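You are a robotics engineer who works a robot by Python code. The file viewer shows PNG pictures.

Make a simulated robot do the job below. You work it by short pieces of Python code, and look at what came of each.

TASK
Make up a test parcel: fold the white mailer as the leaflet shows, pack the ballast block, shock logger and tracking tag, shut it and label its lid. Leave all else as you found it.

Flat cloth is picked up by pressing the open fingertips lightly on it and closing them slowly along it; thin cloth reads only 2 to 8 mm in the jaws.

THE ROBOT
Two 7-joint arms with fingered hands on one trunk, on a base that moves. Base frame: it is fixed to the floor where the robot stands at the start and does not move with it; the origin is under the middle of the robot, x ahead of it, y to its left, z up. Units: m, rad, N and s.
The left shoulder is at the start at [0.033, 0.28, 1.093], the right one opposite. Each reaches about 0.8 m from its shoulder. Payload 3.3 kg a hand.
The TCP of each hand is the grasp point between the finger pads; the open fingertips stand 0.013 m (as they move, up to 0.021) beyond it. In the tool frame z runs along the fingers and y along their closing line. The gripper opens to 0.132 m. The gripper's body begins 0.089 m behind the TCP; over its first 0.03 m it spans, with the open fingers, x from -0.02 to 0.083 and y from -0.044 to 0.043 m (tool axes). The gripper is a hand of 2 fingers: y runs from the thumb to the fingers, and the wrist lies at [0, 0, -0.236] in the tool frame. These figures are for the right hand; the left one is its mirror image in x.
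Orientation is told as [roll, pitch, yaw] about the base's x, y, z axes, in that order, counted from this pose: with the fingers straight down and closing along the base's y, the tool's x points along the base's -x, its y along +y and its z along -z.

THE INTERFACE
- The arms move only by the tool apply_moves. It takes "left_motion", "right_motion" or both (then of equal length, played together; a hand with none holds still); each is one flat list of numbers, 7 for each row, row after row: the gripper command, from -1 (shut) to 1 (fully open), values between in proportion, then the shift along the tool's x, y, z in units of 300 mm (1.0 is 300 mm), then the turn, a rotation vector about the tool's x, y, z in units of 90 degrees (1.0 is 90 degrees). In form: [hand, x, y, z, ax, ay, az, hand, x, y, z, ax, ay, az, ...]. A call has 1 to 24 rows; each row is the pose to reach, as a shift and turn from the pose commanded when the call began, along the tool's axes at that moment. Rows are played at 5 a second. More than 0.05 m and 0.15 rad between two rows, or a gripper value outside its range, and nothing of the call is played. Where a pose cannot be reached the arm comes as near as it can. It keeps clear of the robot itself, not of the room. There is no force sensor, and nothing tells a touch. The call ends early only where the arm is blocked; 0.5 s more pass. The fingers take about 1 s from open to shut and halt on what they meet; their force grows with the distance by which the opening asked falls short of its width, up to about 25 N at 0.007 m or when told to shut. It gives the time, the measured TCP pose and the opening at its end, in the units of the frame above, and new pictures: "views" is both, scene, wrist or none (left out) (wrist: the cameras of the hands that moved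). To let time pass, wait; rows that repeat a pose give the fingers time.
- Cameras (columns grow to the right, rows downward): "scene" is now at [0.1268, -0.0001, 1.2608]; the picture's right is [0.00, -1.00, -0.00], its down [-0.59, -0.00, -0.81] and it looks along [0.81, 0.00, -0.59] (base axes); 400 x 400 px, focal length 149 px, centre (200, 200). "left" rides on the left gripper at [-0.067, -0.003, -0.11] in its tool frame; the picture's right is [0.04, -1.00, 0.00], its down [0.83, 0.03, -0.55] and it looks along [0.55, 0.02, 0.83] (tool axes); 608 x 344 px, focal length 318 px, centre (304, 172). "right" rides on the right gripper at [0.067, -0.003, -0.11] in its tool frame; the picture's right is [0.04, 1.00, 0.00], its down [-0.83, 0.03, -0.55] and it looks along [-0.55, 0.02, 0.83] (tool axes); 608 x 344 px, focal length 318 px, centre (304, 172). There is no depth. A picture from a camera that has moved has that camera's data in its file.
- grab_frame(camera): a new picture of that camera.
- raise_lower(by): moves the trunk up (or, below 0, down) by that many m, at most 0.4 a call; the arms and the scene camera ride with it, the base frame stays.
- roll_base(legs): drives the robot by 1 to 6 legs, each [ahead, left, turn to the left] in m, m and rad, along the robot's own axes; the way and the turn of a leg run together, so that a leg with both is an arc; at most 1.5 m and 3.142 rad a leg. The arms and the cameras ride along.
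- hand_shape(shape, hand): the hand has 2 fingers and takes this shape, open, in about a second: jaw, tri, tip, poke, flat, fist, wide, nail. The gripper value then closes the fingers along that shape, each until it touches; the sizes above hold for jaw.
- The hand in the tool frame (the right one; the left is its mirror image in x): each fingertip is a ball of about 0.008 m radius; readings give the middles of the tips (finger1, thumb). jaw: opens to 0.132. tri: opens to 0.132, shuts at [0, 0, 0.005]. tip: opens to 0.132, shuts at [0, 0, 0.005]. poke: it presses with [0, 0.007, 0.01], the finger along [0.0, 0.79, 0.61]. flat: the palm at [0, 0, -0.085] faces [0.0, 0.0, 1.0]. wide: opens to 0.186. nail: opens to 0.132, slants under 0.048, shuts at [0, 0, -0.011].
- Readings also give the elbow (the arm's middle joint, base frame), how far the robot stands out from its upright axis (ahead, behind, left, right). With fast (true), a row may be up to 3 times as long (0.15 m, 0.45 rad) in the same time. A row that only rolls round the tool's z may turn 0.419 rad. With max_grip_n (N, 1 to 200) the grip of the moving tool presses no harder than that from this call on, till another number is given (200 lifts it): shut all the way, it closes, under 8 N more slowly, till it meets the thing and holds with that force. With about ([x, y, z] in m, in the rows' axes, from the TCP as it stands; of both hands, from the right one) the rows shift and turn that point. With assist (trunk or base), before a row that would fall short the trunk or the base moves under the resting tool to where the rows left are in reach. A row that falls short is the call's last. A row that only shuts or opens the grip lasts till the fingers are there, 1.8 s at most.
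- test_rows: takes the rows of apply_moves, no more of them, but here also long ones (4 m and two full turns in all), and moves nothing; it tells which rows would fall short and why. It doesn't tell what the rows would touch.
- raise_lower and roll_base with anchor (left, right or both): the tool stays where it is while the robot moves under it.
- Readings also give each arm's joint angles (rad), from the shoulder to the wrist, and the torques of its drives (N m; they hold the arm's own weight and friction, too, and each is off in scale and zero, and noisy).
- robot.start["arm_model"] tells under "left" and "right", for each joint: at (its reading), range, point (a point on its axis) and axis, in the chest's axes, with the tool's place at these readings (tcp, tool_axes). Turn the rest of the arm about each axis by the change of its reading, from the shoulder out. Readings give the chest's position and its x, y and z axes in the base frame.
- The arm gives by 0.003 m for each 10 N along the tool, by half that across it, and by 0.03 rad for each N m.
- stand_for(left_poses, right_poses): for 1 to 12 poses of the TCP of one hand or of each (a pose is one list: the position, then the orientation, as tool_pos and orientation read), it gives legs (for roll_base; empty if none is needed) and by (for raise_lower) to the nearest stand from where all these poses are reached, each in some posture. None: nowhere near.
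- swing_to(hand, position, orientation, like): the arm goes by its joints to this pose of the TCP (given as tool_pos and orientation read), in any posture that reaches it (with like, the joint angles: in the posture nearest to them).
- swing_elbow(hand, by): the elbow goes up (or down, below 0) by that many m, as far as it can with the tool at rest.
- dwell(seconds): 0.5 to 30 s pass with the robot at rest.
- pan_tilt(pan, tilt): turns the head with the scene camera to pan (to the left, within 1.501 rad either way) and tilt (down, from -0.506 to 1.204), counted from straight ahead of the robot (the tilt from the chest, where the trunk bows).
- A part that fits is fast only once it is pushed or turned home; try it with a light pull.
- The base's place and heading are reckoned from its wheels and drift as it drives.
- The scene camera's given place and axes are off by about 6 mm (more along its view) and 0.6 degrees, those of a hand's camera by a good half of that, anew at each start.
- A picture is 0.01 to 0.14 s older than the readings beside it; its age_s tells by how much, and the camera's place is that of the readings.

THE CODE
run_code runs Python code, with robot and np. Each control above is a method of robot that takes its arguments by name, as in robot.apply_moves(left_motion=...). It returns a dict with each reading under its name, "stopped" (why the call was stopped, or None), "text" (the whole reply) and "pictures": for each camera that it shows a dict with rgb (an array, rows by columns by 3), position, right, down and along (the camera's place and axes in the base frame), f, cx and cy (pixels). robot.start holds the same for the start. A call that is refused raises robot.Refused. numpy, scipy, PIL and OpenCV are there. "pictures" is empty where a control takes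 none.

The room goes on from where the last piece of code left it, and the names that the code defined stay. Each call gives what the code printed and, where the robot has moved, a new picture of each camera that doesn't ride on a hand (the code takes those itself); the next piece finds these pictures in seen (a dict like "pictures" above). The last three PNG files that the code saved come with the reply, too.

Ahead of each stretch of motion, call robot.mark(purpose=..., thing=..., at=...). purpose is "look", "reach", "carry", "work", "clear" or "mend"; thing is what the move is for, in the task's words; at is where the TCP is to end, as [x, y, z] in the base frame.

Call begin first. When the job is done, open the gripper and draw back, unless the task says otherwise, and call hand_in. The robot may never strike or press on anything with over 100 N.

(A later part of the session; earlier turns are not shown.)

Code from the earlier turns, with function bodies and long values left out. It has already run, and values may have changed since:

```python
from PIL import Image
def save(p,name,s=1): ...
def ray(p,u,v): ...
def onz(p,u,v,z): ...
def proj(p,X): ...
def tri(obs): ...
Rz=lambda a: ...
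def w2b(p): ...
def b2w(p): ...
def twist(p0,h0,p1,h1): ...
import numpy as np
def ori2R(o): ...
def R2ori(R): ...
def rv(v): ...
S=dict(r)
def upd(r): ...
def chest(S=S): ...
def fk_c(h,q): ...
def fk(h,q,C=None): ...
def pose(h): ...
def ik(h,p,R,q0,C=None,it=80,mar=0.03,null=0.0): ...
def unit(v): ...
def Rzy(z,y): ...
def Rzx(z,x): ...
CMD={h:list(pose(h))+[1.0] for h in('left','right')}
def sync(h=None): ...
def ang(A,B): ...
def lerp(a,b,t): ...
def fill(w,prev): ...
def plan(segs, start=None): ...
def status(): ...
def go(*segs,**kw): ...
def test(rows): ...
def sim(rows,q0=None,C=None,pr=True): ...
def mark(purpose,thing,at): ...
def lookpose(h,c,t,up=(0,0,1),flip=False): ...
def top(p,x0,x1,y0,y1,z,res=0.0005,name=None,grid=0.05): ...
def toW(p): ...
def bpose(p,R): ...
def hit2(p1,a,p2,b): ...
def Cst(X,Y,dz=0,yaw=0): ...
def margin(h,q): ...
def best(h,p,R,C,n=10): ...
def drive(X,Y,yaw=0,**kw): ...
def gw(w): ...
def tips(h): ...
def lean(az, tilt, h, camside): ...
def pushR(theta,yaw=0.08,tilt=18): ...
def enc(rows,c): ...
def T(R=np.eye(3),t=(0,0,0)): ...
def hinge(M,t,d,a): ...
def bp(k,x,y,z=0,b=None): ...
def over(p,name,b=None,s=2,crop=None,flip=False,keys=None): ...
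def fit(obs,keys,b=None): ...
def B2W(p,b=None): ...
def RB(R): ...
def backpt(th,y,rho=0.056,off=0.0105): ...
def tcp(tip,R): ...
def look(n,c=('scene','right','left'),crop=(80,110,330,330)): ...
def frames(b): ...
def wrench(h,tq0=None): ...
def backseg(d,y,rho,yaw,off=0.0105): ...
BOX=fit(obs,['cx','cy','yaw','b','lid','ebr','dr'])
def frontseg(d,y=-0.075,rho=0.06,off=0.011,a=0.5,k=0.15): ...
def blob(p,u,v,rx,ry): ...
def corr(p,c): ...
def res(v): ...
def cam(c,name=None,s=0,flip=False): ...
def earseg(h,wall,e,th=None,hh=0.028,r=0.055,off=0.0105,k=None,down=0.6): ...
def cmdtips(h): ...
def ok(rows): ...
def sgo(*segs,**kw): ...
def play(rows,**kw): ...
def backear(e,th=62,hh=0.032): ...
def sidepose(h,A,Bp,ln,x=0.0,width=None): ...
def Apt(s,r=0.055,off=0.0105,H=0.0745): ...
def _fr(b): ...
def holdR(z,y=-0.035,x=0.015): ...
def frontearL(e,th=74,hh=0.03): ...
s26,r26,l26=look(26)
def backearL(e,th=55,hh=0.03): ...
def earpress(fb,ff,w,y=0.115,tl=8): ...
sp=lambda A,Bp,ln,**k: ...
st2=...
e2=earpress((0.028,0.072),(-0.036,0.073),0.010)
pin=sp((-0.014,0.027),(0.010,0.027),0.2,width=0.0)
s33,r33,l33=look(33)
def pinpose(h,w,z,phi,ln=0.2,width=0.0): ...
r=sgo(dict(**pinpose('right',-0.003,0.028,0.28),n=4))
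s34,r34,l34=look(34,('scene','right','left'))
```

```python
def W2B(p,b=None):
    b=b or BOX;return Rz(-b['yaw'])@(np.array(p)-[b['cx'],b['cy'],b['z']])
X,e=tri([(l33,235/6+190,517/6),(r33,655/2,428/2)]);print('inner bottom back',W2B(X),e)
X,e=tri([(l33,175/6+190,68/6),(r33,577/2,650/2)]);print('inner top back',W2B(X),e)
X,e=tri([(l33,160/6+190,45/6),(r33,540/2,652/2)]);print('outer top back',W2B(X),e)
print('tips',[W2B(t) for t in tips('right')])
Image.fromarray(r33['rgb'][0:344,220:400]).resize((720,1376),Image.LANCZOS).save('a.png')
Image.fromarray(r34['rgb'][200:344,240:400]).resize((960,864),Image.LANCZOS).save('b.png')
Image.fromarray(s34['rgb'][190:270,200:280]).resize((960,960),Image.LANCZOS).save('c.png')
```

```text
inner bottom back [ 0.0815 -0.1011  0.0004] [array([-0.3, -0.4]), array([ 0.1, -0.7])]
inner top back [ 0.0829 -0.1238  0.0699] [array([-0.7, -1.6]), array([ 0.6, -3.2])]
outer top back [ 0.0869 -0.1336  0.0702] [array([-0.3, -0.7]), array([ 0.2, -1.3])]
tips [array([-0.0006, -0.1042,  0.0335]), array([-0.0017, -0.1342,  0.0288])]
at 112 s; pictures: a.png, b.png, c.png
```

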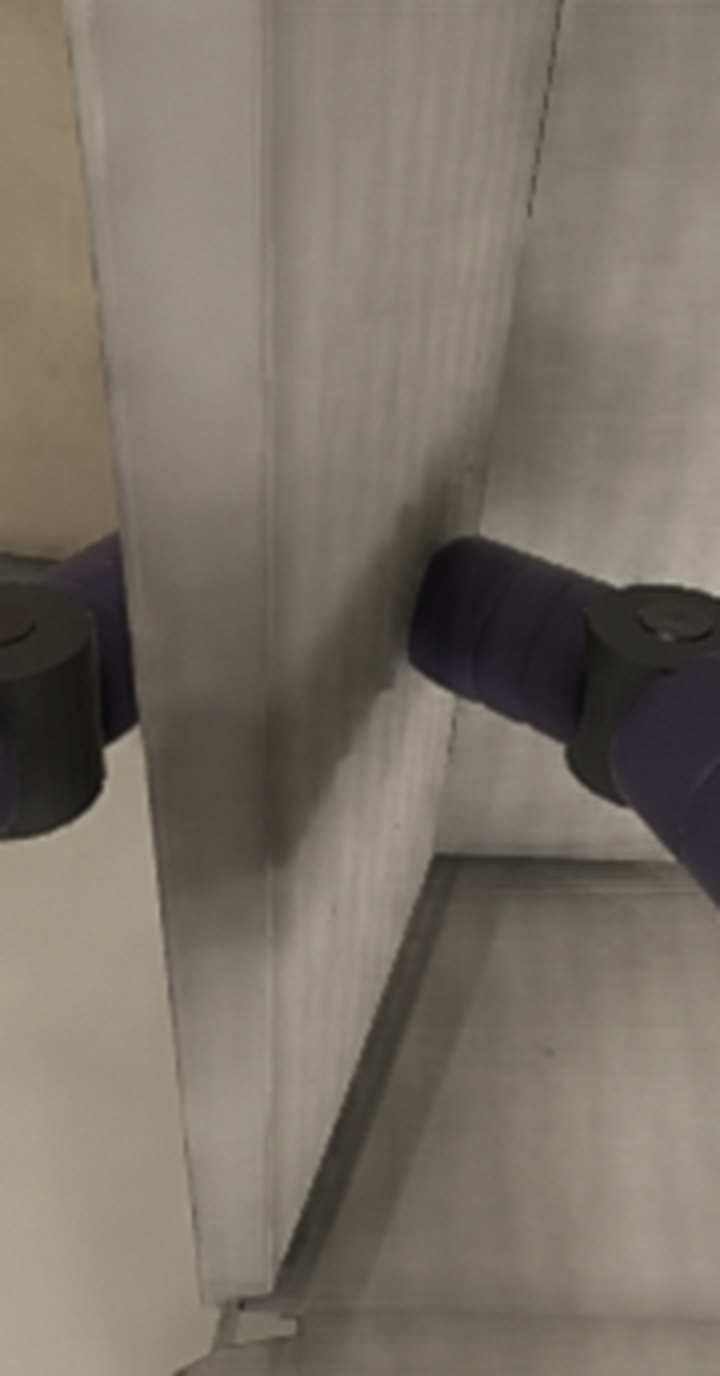

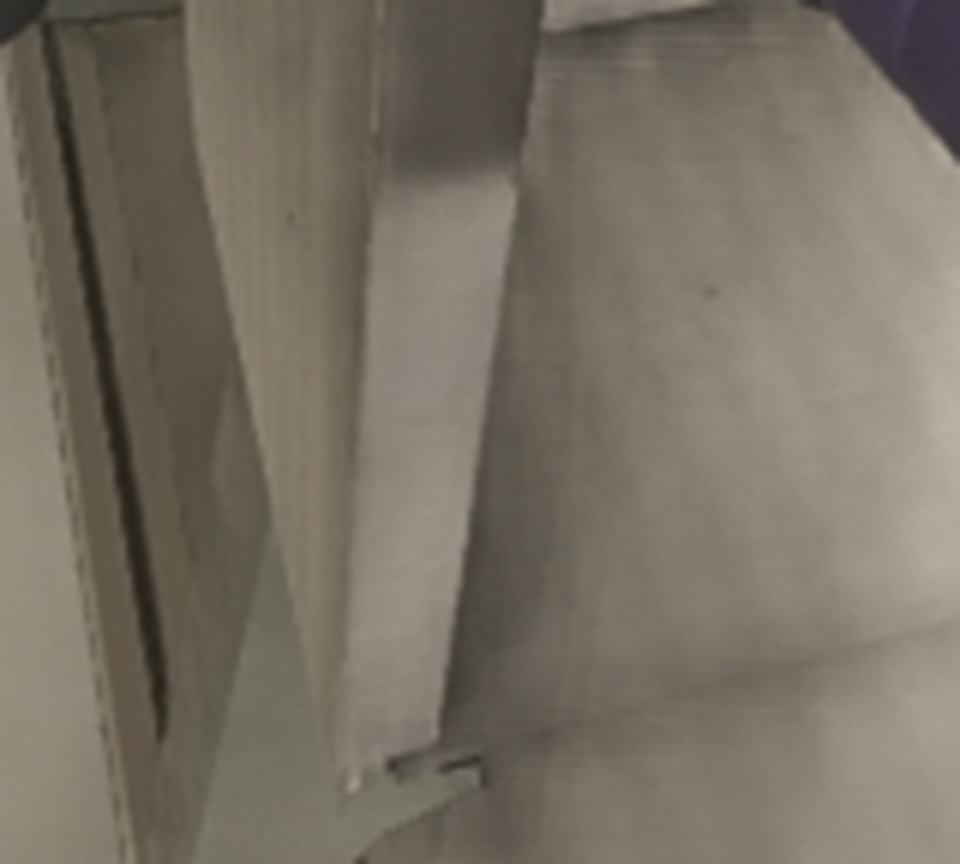

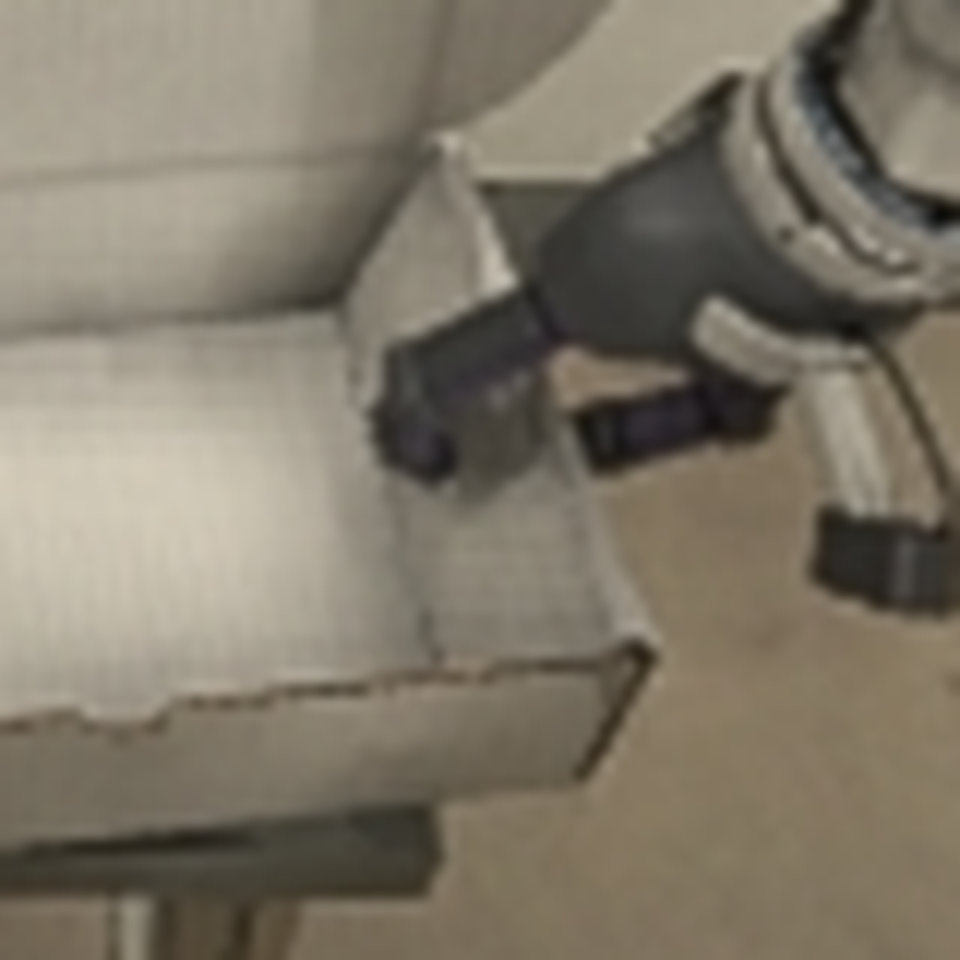

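```python
r=sgo(dict(**pinpose('right',-0.003,0.030,0.56),n=5));status();print(S['right_fingertips'])
s35,r35,l35=look(35,('scene','right','left'))
Image.fromarray(l35['rgb'][0:130,190:430]).resize((1440,780),Image.LANCZOS).save('z.png')
```

```text
left p [0.075  0.206  0.8547] err [ 3.2 -2.   2.2] aerr 0.010 w 0.0079 q [1.075, 1.012, -1.567, 1.885, -0.08, 0.532, 2.55] tq [6.42, 3.76, 2.92, 1.11, -0.87, -0.63, 0.09]
right p [ 0.0991 -0.03    0.8179] err [-0.  -0.4  0.2] aerr 0.015 w 0.0163 q [1.937, 0.782, -2.086, 2.056, -0.63, 0.079, 1.225] tq [7.94, -3.08, 5.24, -0.27, 1.34, 0.49, 0.07]
[[-0.0004, 0.0103, 0.0034], [0.0001, -0.0114, 0.001]]
at 113 s; pictures: scene, right.png, left.png, z.png
```

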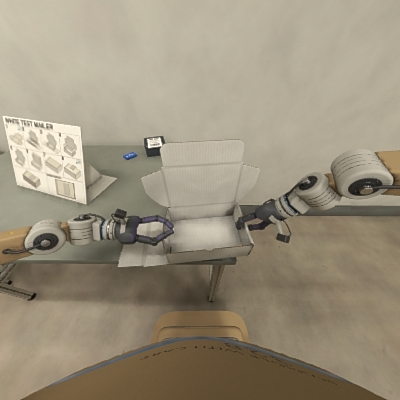

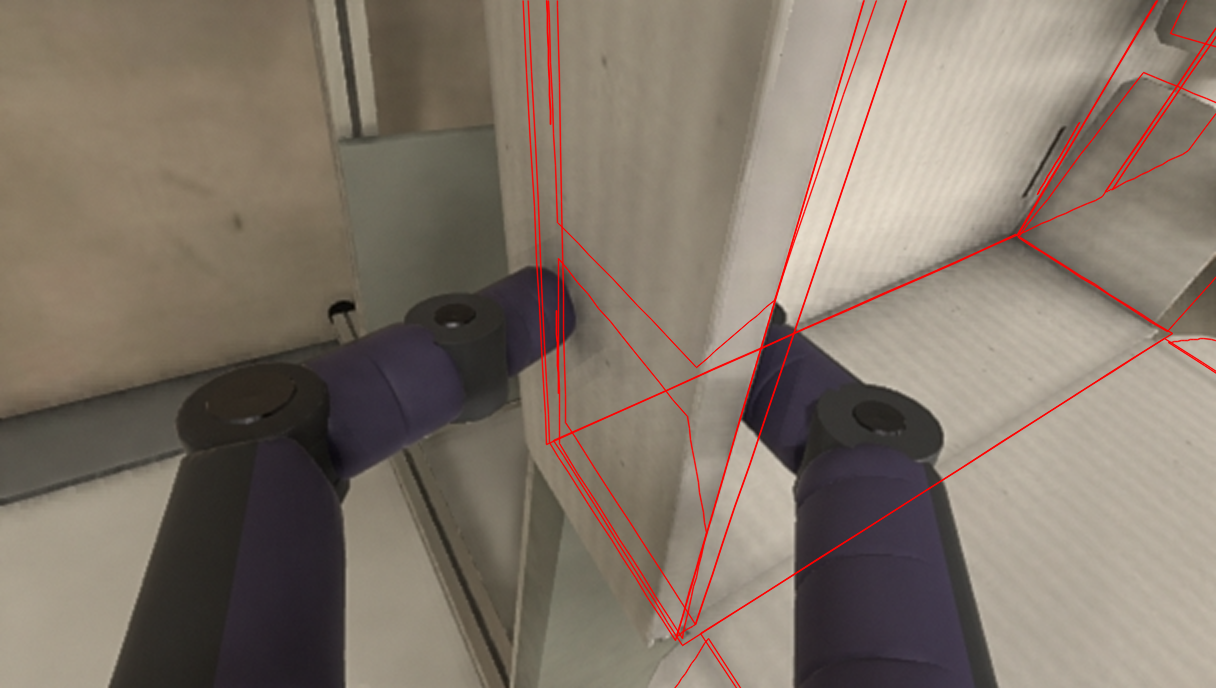

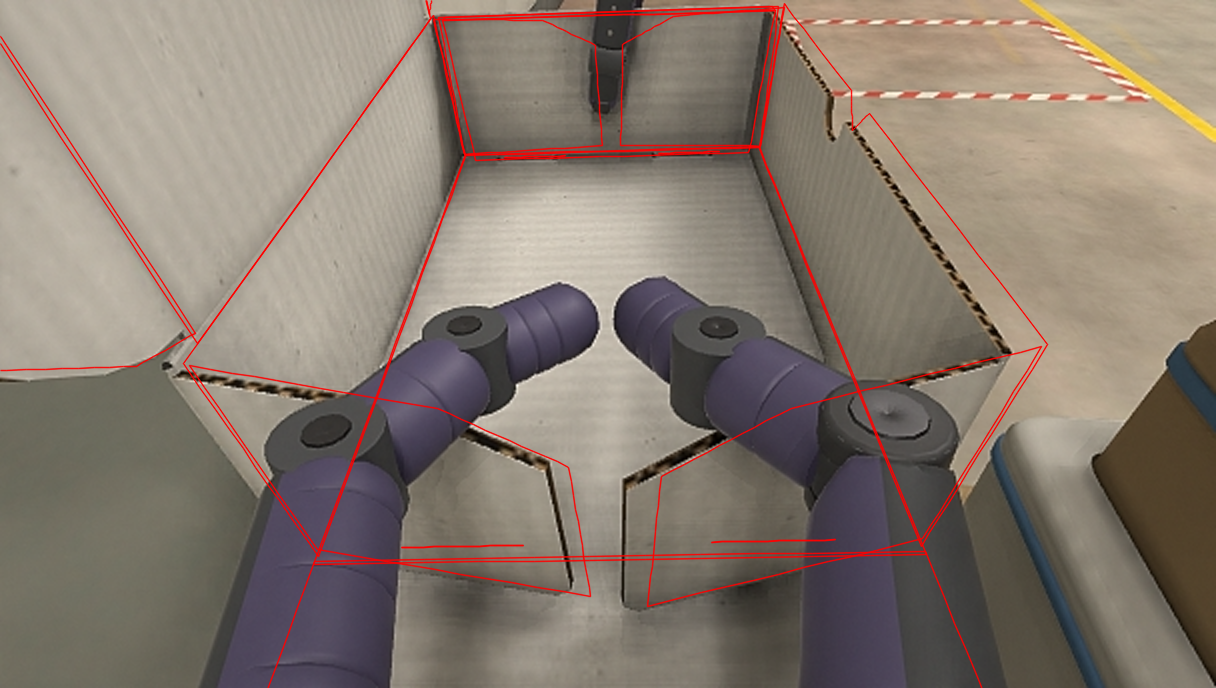

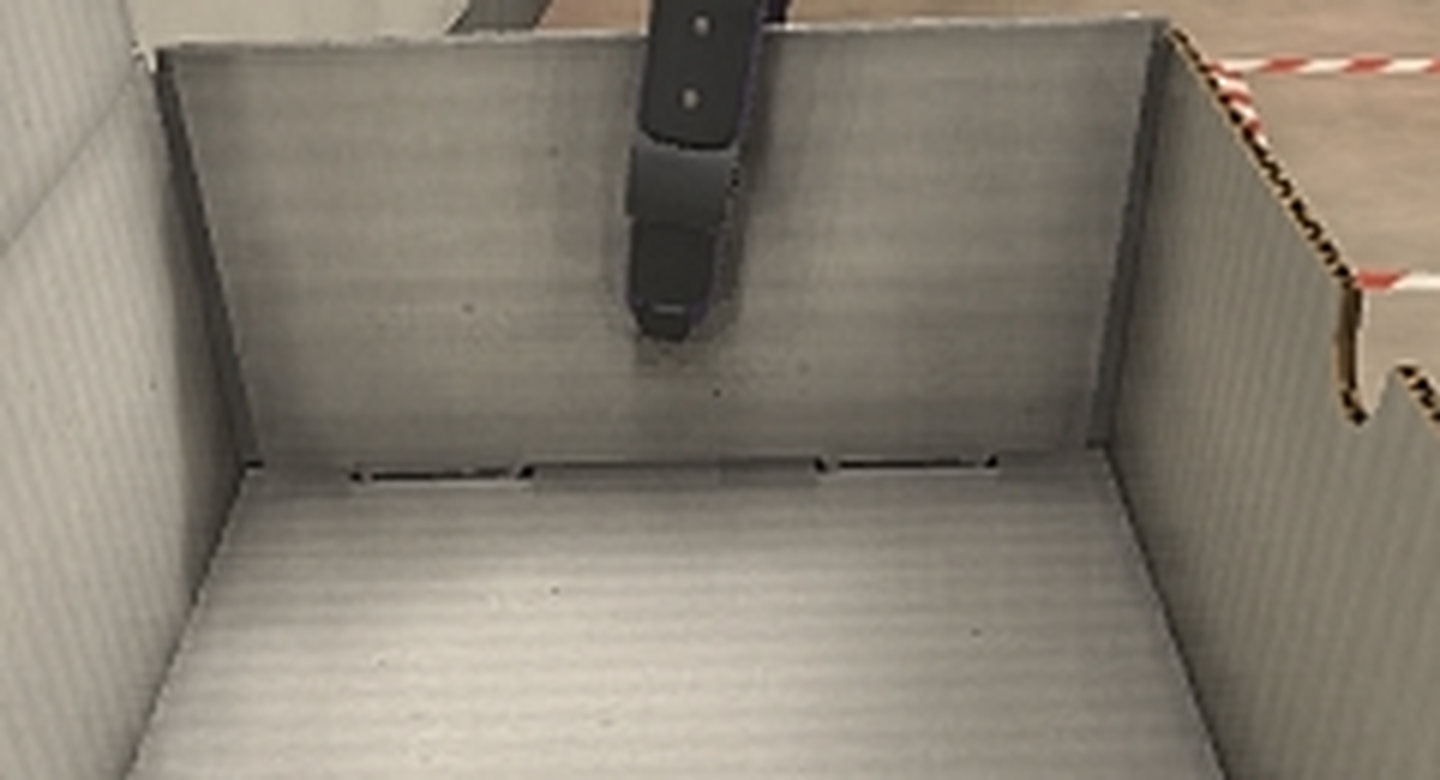

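```python
r=sgo(dict(**pinpose('right',-0.002,0.029,-0.02),n=6));status();print(S['right_fingertips']);print([l for l in r['text'].split('\n') if 'click' in l.lower() or 'sound' in l.lower()])
s36,r36,l36=look(36,('scene','right','left'))
Image.fromarray(l36['rgb'][0:130,190:430]).resize((1440,780),Image.LANCZOS).save('z.png')
```

```text
left p [0.0769 0.2062 0.8535] err [ 5.  -1.8  1. ] aerr 0.009 w 0.0079 q [1.072, 1.009, -1.569, 1.883, -0.08, 0.532, 2.546] tq [6.36, 3.9, 2.9, 1.08, -0.9, -0.78, 0.09]
right p [ 0.0977 -0.0275  0.8194] err [-1.3  0.3  2. ] aerr 0.005 w 0.0137 q [2.103, 0.213, -2.089, 1.976, -1.049, 0.065, 1.613] tq [9.29, -0.54, 4.45, -2.19, 0.51, -0.18, 0.05]
[[-0.0004, 0.0067, 0.0013], [-0.0001, -0.012, 0.0028]]
[]
at 115 s; pictures: scene, right.png, left.png, z.png
```

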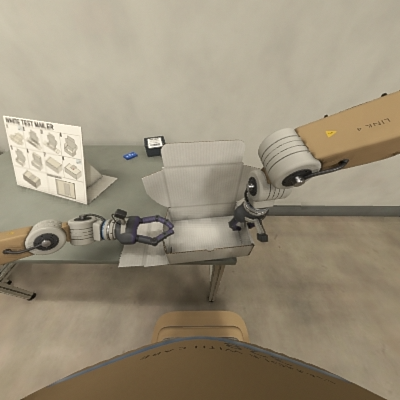

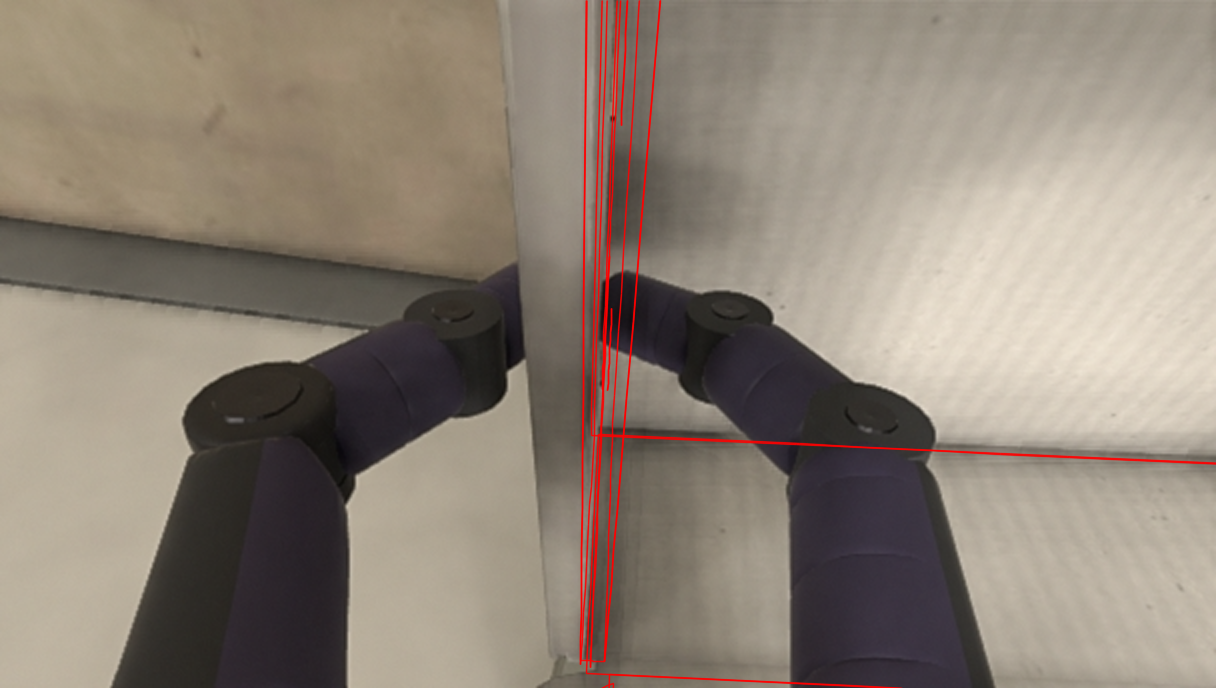

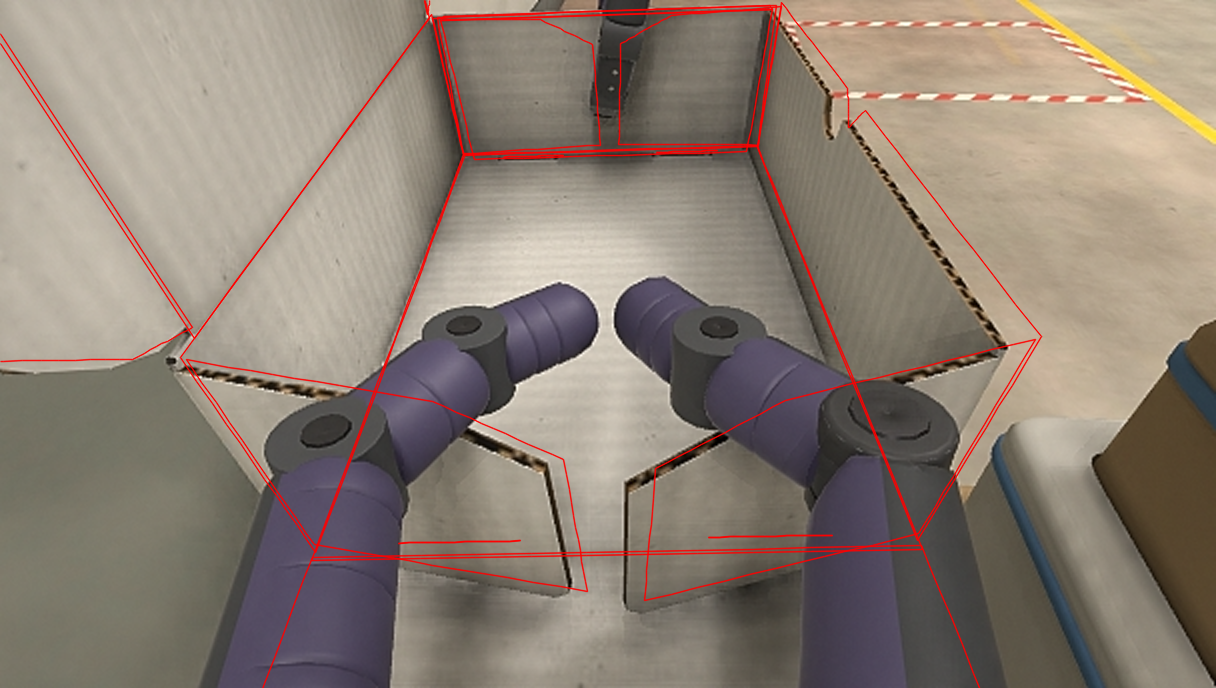

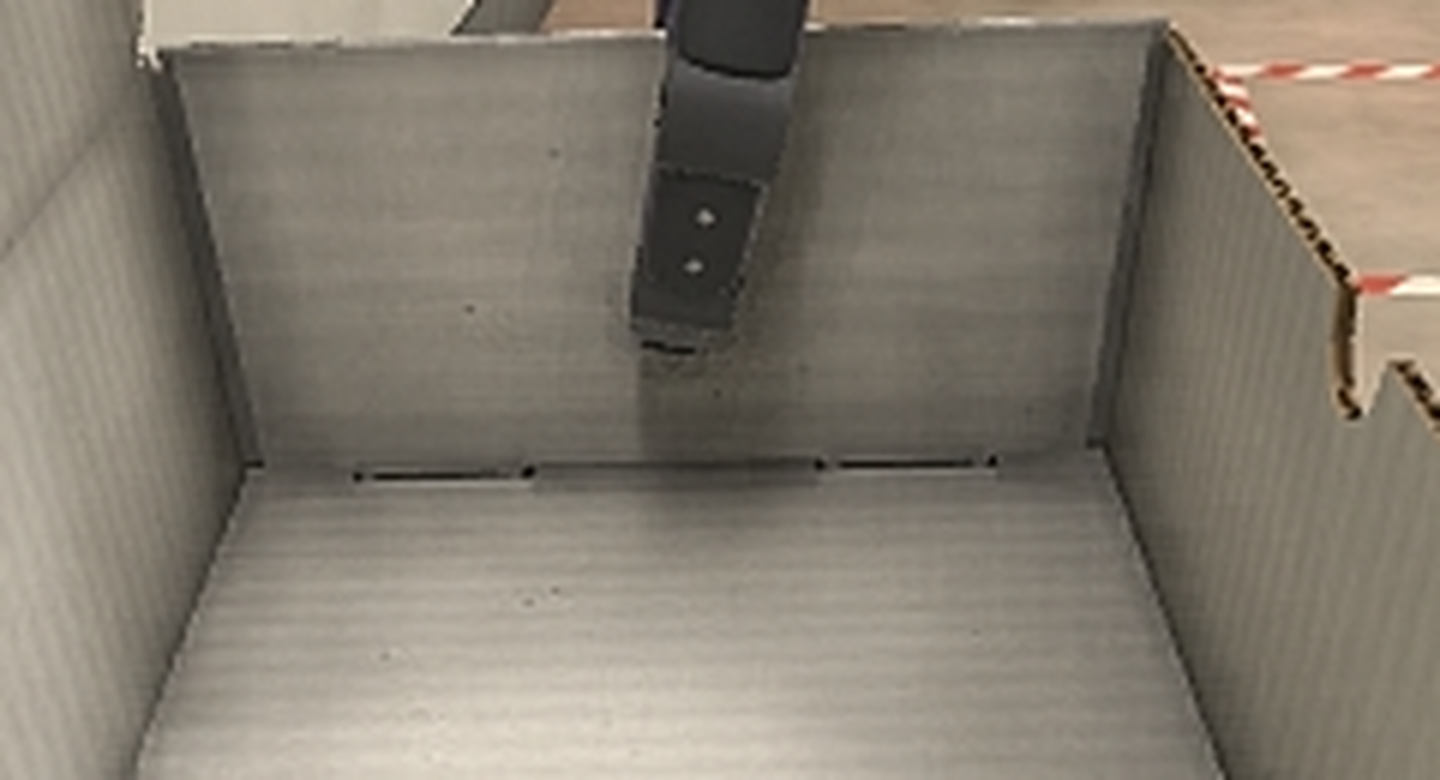

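```python
def zoom(p,box,k,name,gain=True):
    im=p['rgb'][box[1]:box[3],box[0]:box[2]].astype(float)
    if gain: lo,hi=np.percentile(im,[0.5,99.5]);im=np.clip((im-lo)/(hi-lo),0,1)*255
    Image.fromarray(im.astype(np.uint8)).resize(((box[2]-box[0])*k,(box[3]-box[1])*k),Image.BICUBIC).save(name)
zoom(r36,(270,0,340,130),10,'a.png');zoom(r36,(250,130,340,344),6,'b.png');zoom(l36,(225,65,385,95),10,'c.png')
print(r['text'][-300:])
```

```text
trunk travel left (down, up): [-0.375, 0.386]
robot x, y, heading: [0.2347, 0.7823, -0.968]
stands out: [0.422, 0.302, 0.577, 0.382]
chest position: [0.2456, 0.7689, 1.0923]
chest axes: [[0.5662, -0.8216, -0.0664], [0.8233, 0.5676, -0.0014], [0.0389, -0.0539, 0.9978]]
head pan, tilt: [-0.002, 0.801]
at 115 s; pictures: a.png, b.png, c.png
```

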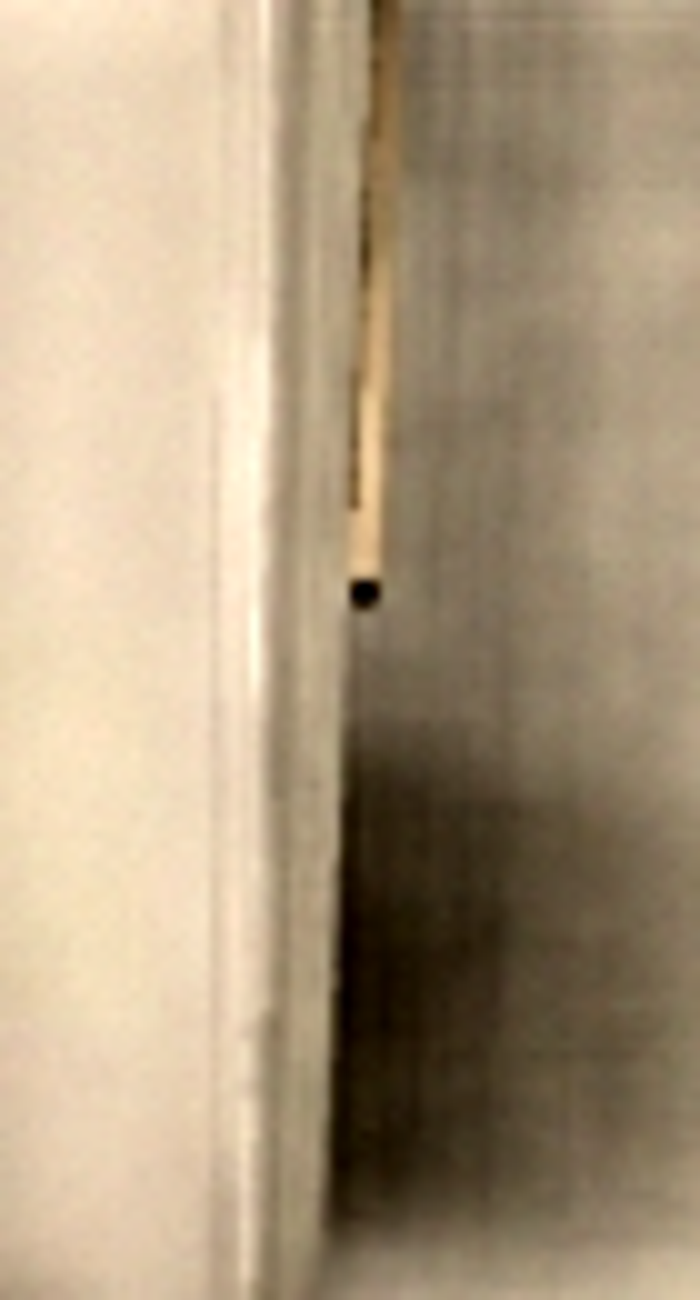

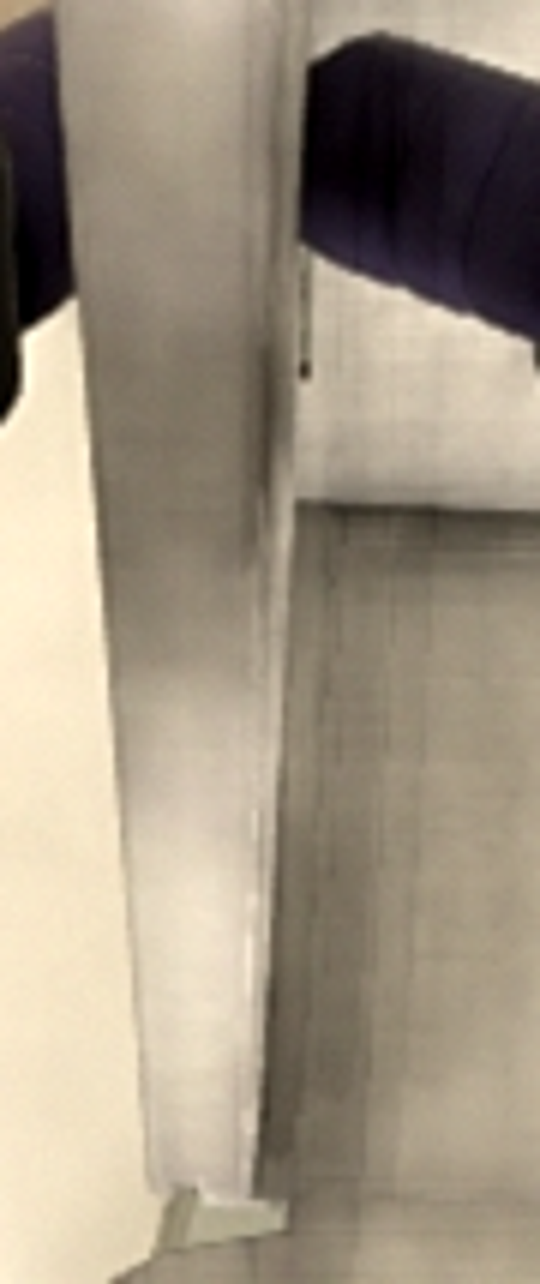

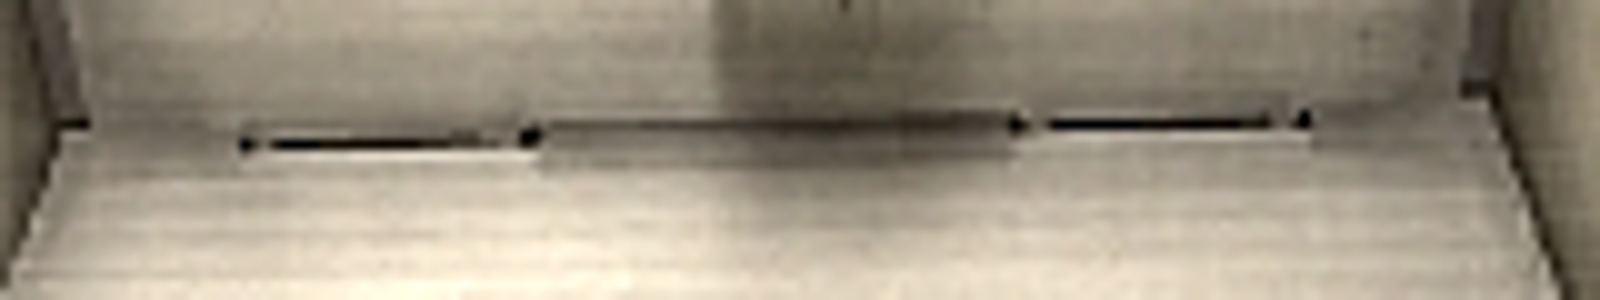

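```python
pl=CMD['left'][0]
mark('clear','white mailer (left ears)',pl+[0,0.06,0.05])
r=sgo(dict(left=(pl+[0,0,0.012],None,gw(0.02)),n=2),dict(left=(pl+Rz(0.1)@[0,0.07,0.05],None,gw(0.054))))
pr=CMD['right'][0]
mark('work','white mailer (slide onto the table, press the right wall down)',pr+[-0.014,0.05,-0.003])
r=sgo(dict(right=(pr+[-0.001,0.004,0.002],)),dict(right=(pr+[-0.014,0.05,0.002],),v=0.015),dict(right=(pr+[-0.014,0.05,-0.005],),n=2));status()
BOX.update(cx=BOX['cx']-0.012,cy=BOX['cy']+0.045)
s37,r37,l37=look(37)
```

```text
left p [0.067  0.2746 0.9004] err [ 2.2 -3.  -2.1] aerr 0.004 w 0.0534 q [1.126, 1.241, -1.496, 1.951, -0.147, 0.702, 2.616] tq [7.77, 3.79, 6.34, 2.17, 1.06, 0.41, 0.07]
right p [0.0853 0.0232 0.8168] err [0.4 1.1 4.4] aerr 0.009 w 0.0134 q [2.091, 0.052, -2.039, 1.916, -1.063, 0.086, 1.73] tq [6.35, -1.43, 2.85, -2.14, 0.75, -0.11, 0.0]
at 118 s; pictures: scene, scene.png, right.png, left.png
```

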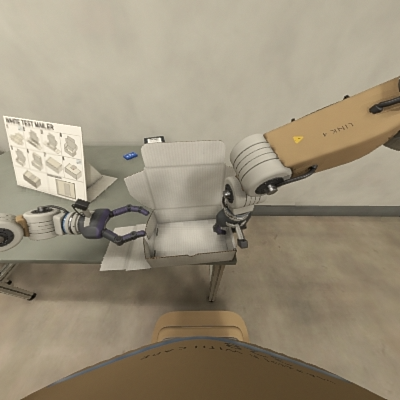

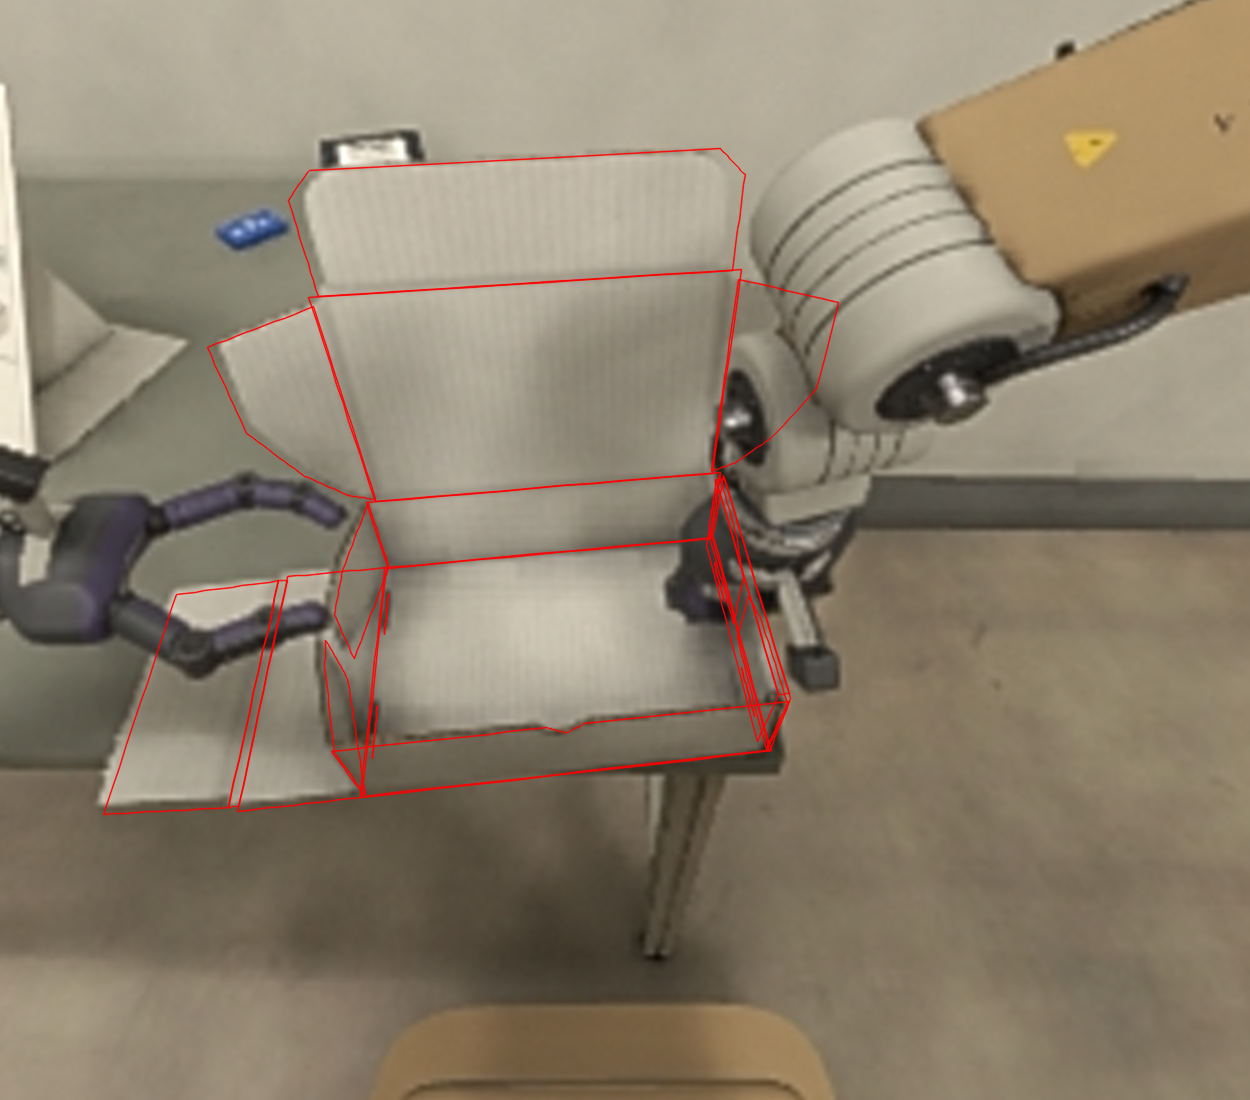

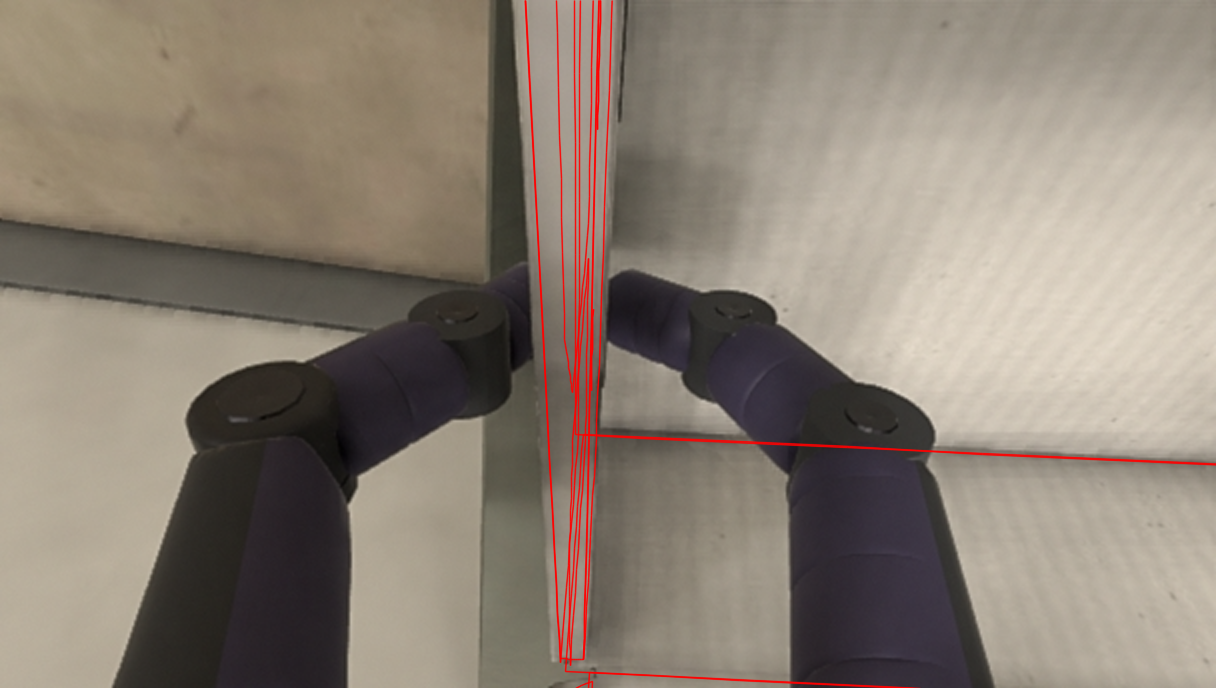

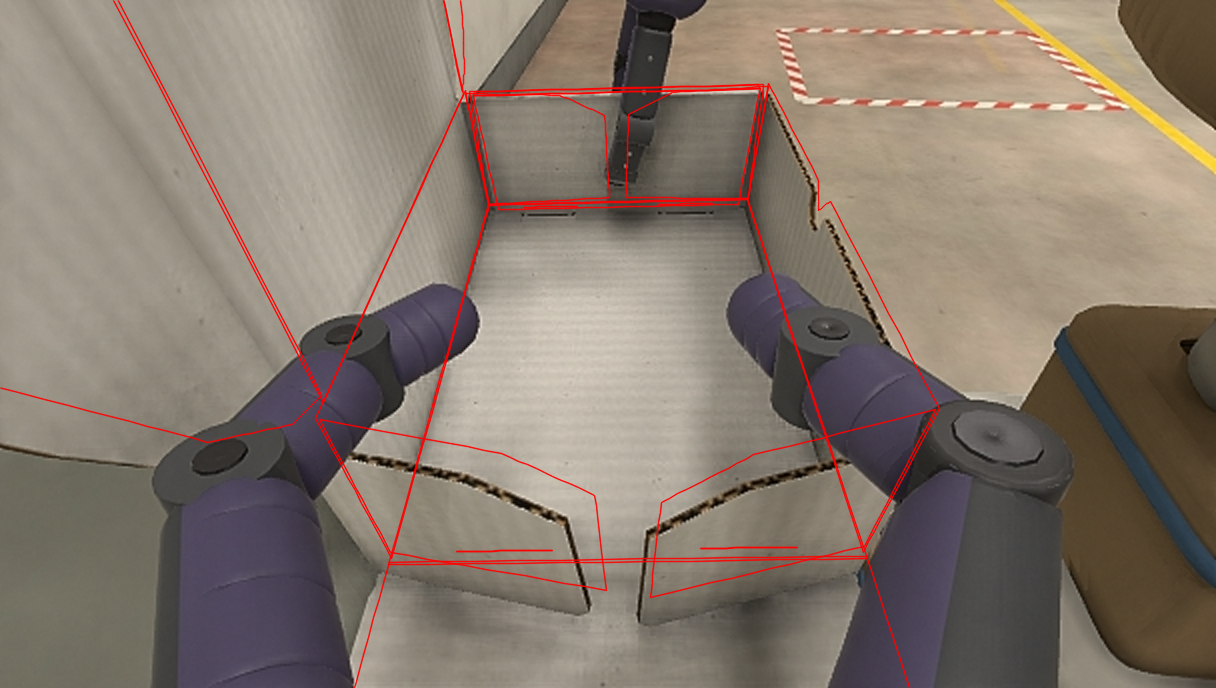

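```python
zoom(l37,(230,85,390,120),9,'a.png')
c=lambda u,v:(u+400,v+550)
obs=[(l37,2,'base',-.0435,-.1197,(686,212)),(l37,2,'base',.0435,-.1197,(549,214)),(l37,2,'base',.083,.1245,(380,574)),(l37,2,'base',-.083,.1245,(862,573)),
(s37,5,'il',-.078,.072,c(99,805)),(s37,5,'base',-.083,.1245,c(358,792)),(s37,5,'base',.083,.1245,c(386,566))]
BOX=fit(obs,['cx','cy','yaw'])
BOX.update(f=91,b=88)
over(l37,'b.png');over(s37,'c.png',s=5,crop=(80,200,280,300))
print(bp('il',-0.078,0.04),bp('il',-0.078,0.072),bp('sl',-0.083,0.05))
print([onz(s37,(u+400)/5,(v+550)/5,0.7805) for u,v in((50,752),(200,752))],onz(s26,(50+400)/5,(752+550)/5,0.7805))
```

```text
{'cx': 0.0765, 'cy': 0.1443, 'yaw': 0.0911} res [ 0.5 -1.4 -0.2 -1.4 -1.2 -0.2  0.5 -0.2 -0.9  1.2 -1.2  0.3 -1.  -0.2]
[-0.0232  0.3787  0.7835] [-0.0261  0.4105  0.7835] [-0.022   0.3105  0.7835]
[array([0.0103, 0.4567, 0.7805]), array([0.0095, 0.3626, 0.7805])] [0.0097 0.4573 0.7805]
at 118 s; pictures: a.png, b.png, c.png
```

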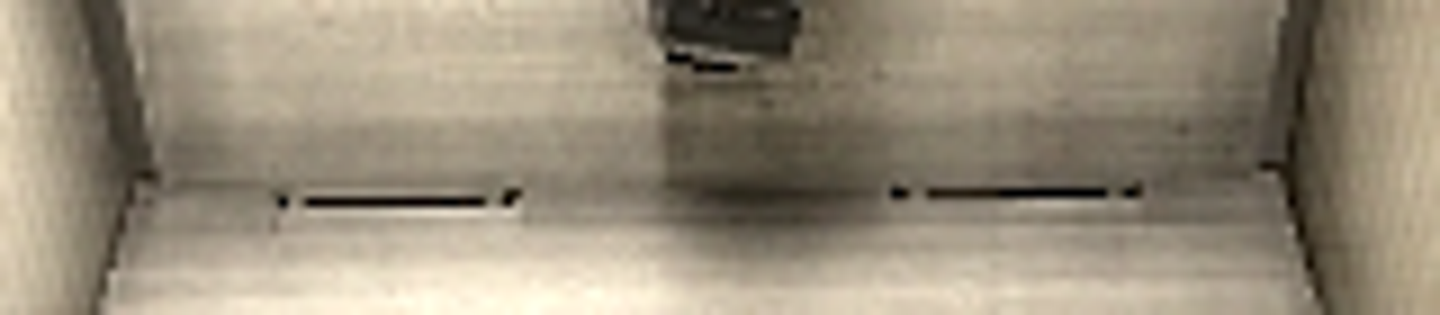

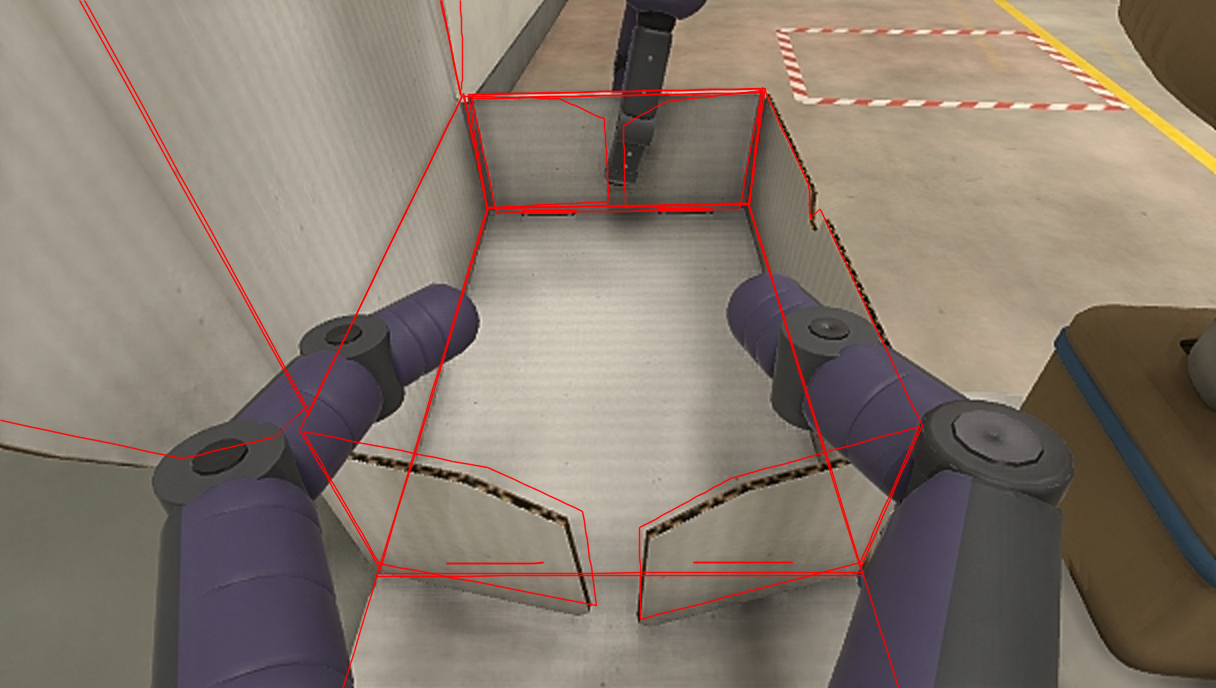

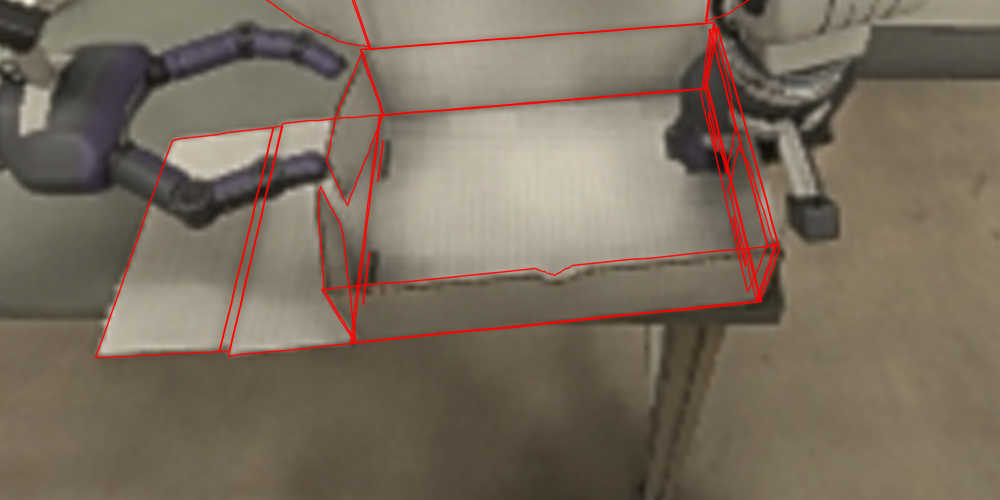

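```python
pr=CMD['right'][0]
mark('clear','white mailer (right side wall)',pr+[0,0,0.008])
r=sgo(dict(right=(pr+[0,0.002,0.007],None,gw(0.045)),n=3));status()
s38,r38,l38=look(38)
zoom(l38,(215,35,400,120),8,'scene.png')
```

```text
left p [0.0675 0.2748 0.9005] err [ 2.7 -2.9 -2. ] aerr 0.003 w 0.0534 q [1.126, 1.243, -1.494, 1.955, -0.147, 0.7, 2.618] tq [8.17, 4.08, 6.36, 2.33, 1.04, 0.34, 0.04]
right p [0.085  0.0231 0.8194] err [ 0.1 -1.   0. ] aerr 0.004 w 0.0455 q [2.096, 0.058, -2.033, 1.92, -1.066, 0.093, 1.726] tq [9.16, 0.6, 3.61, -2.28, 0.02, -0.21, 0.03]
at 119 s; pictures: scene, right.png, left.png, scene.png
```

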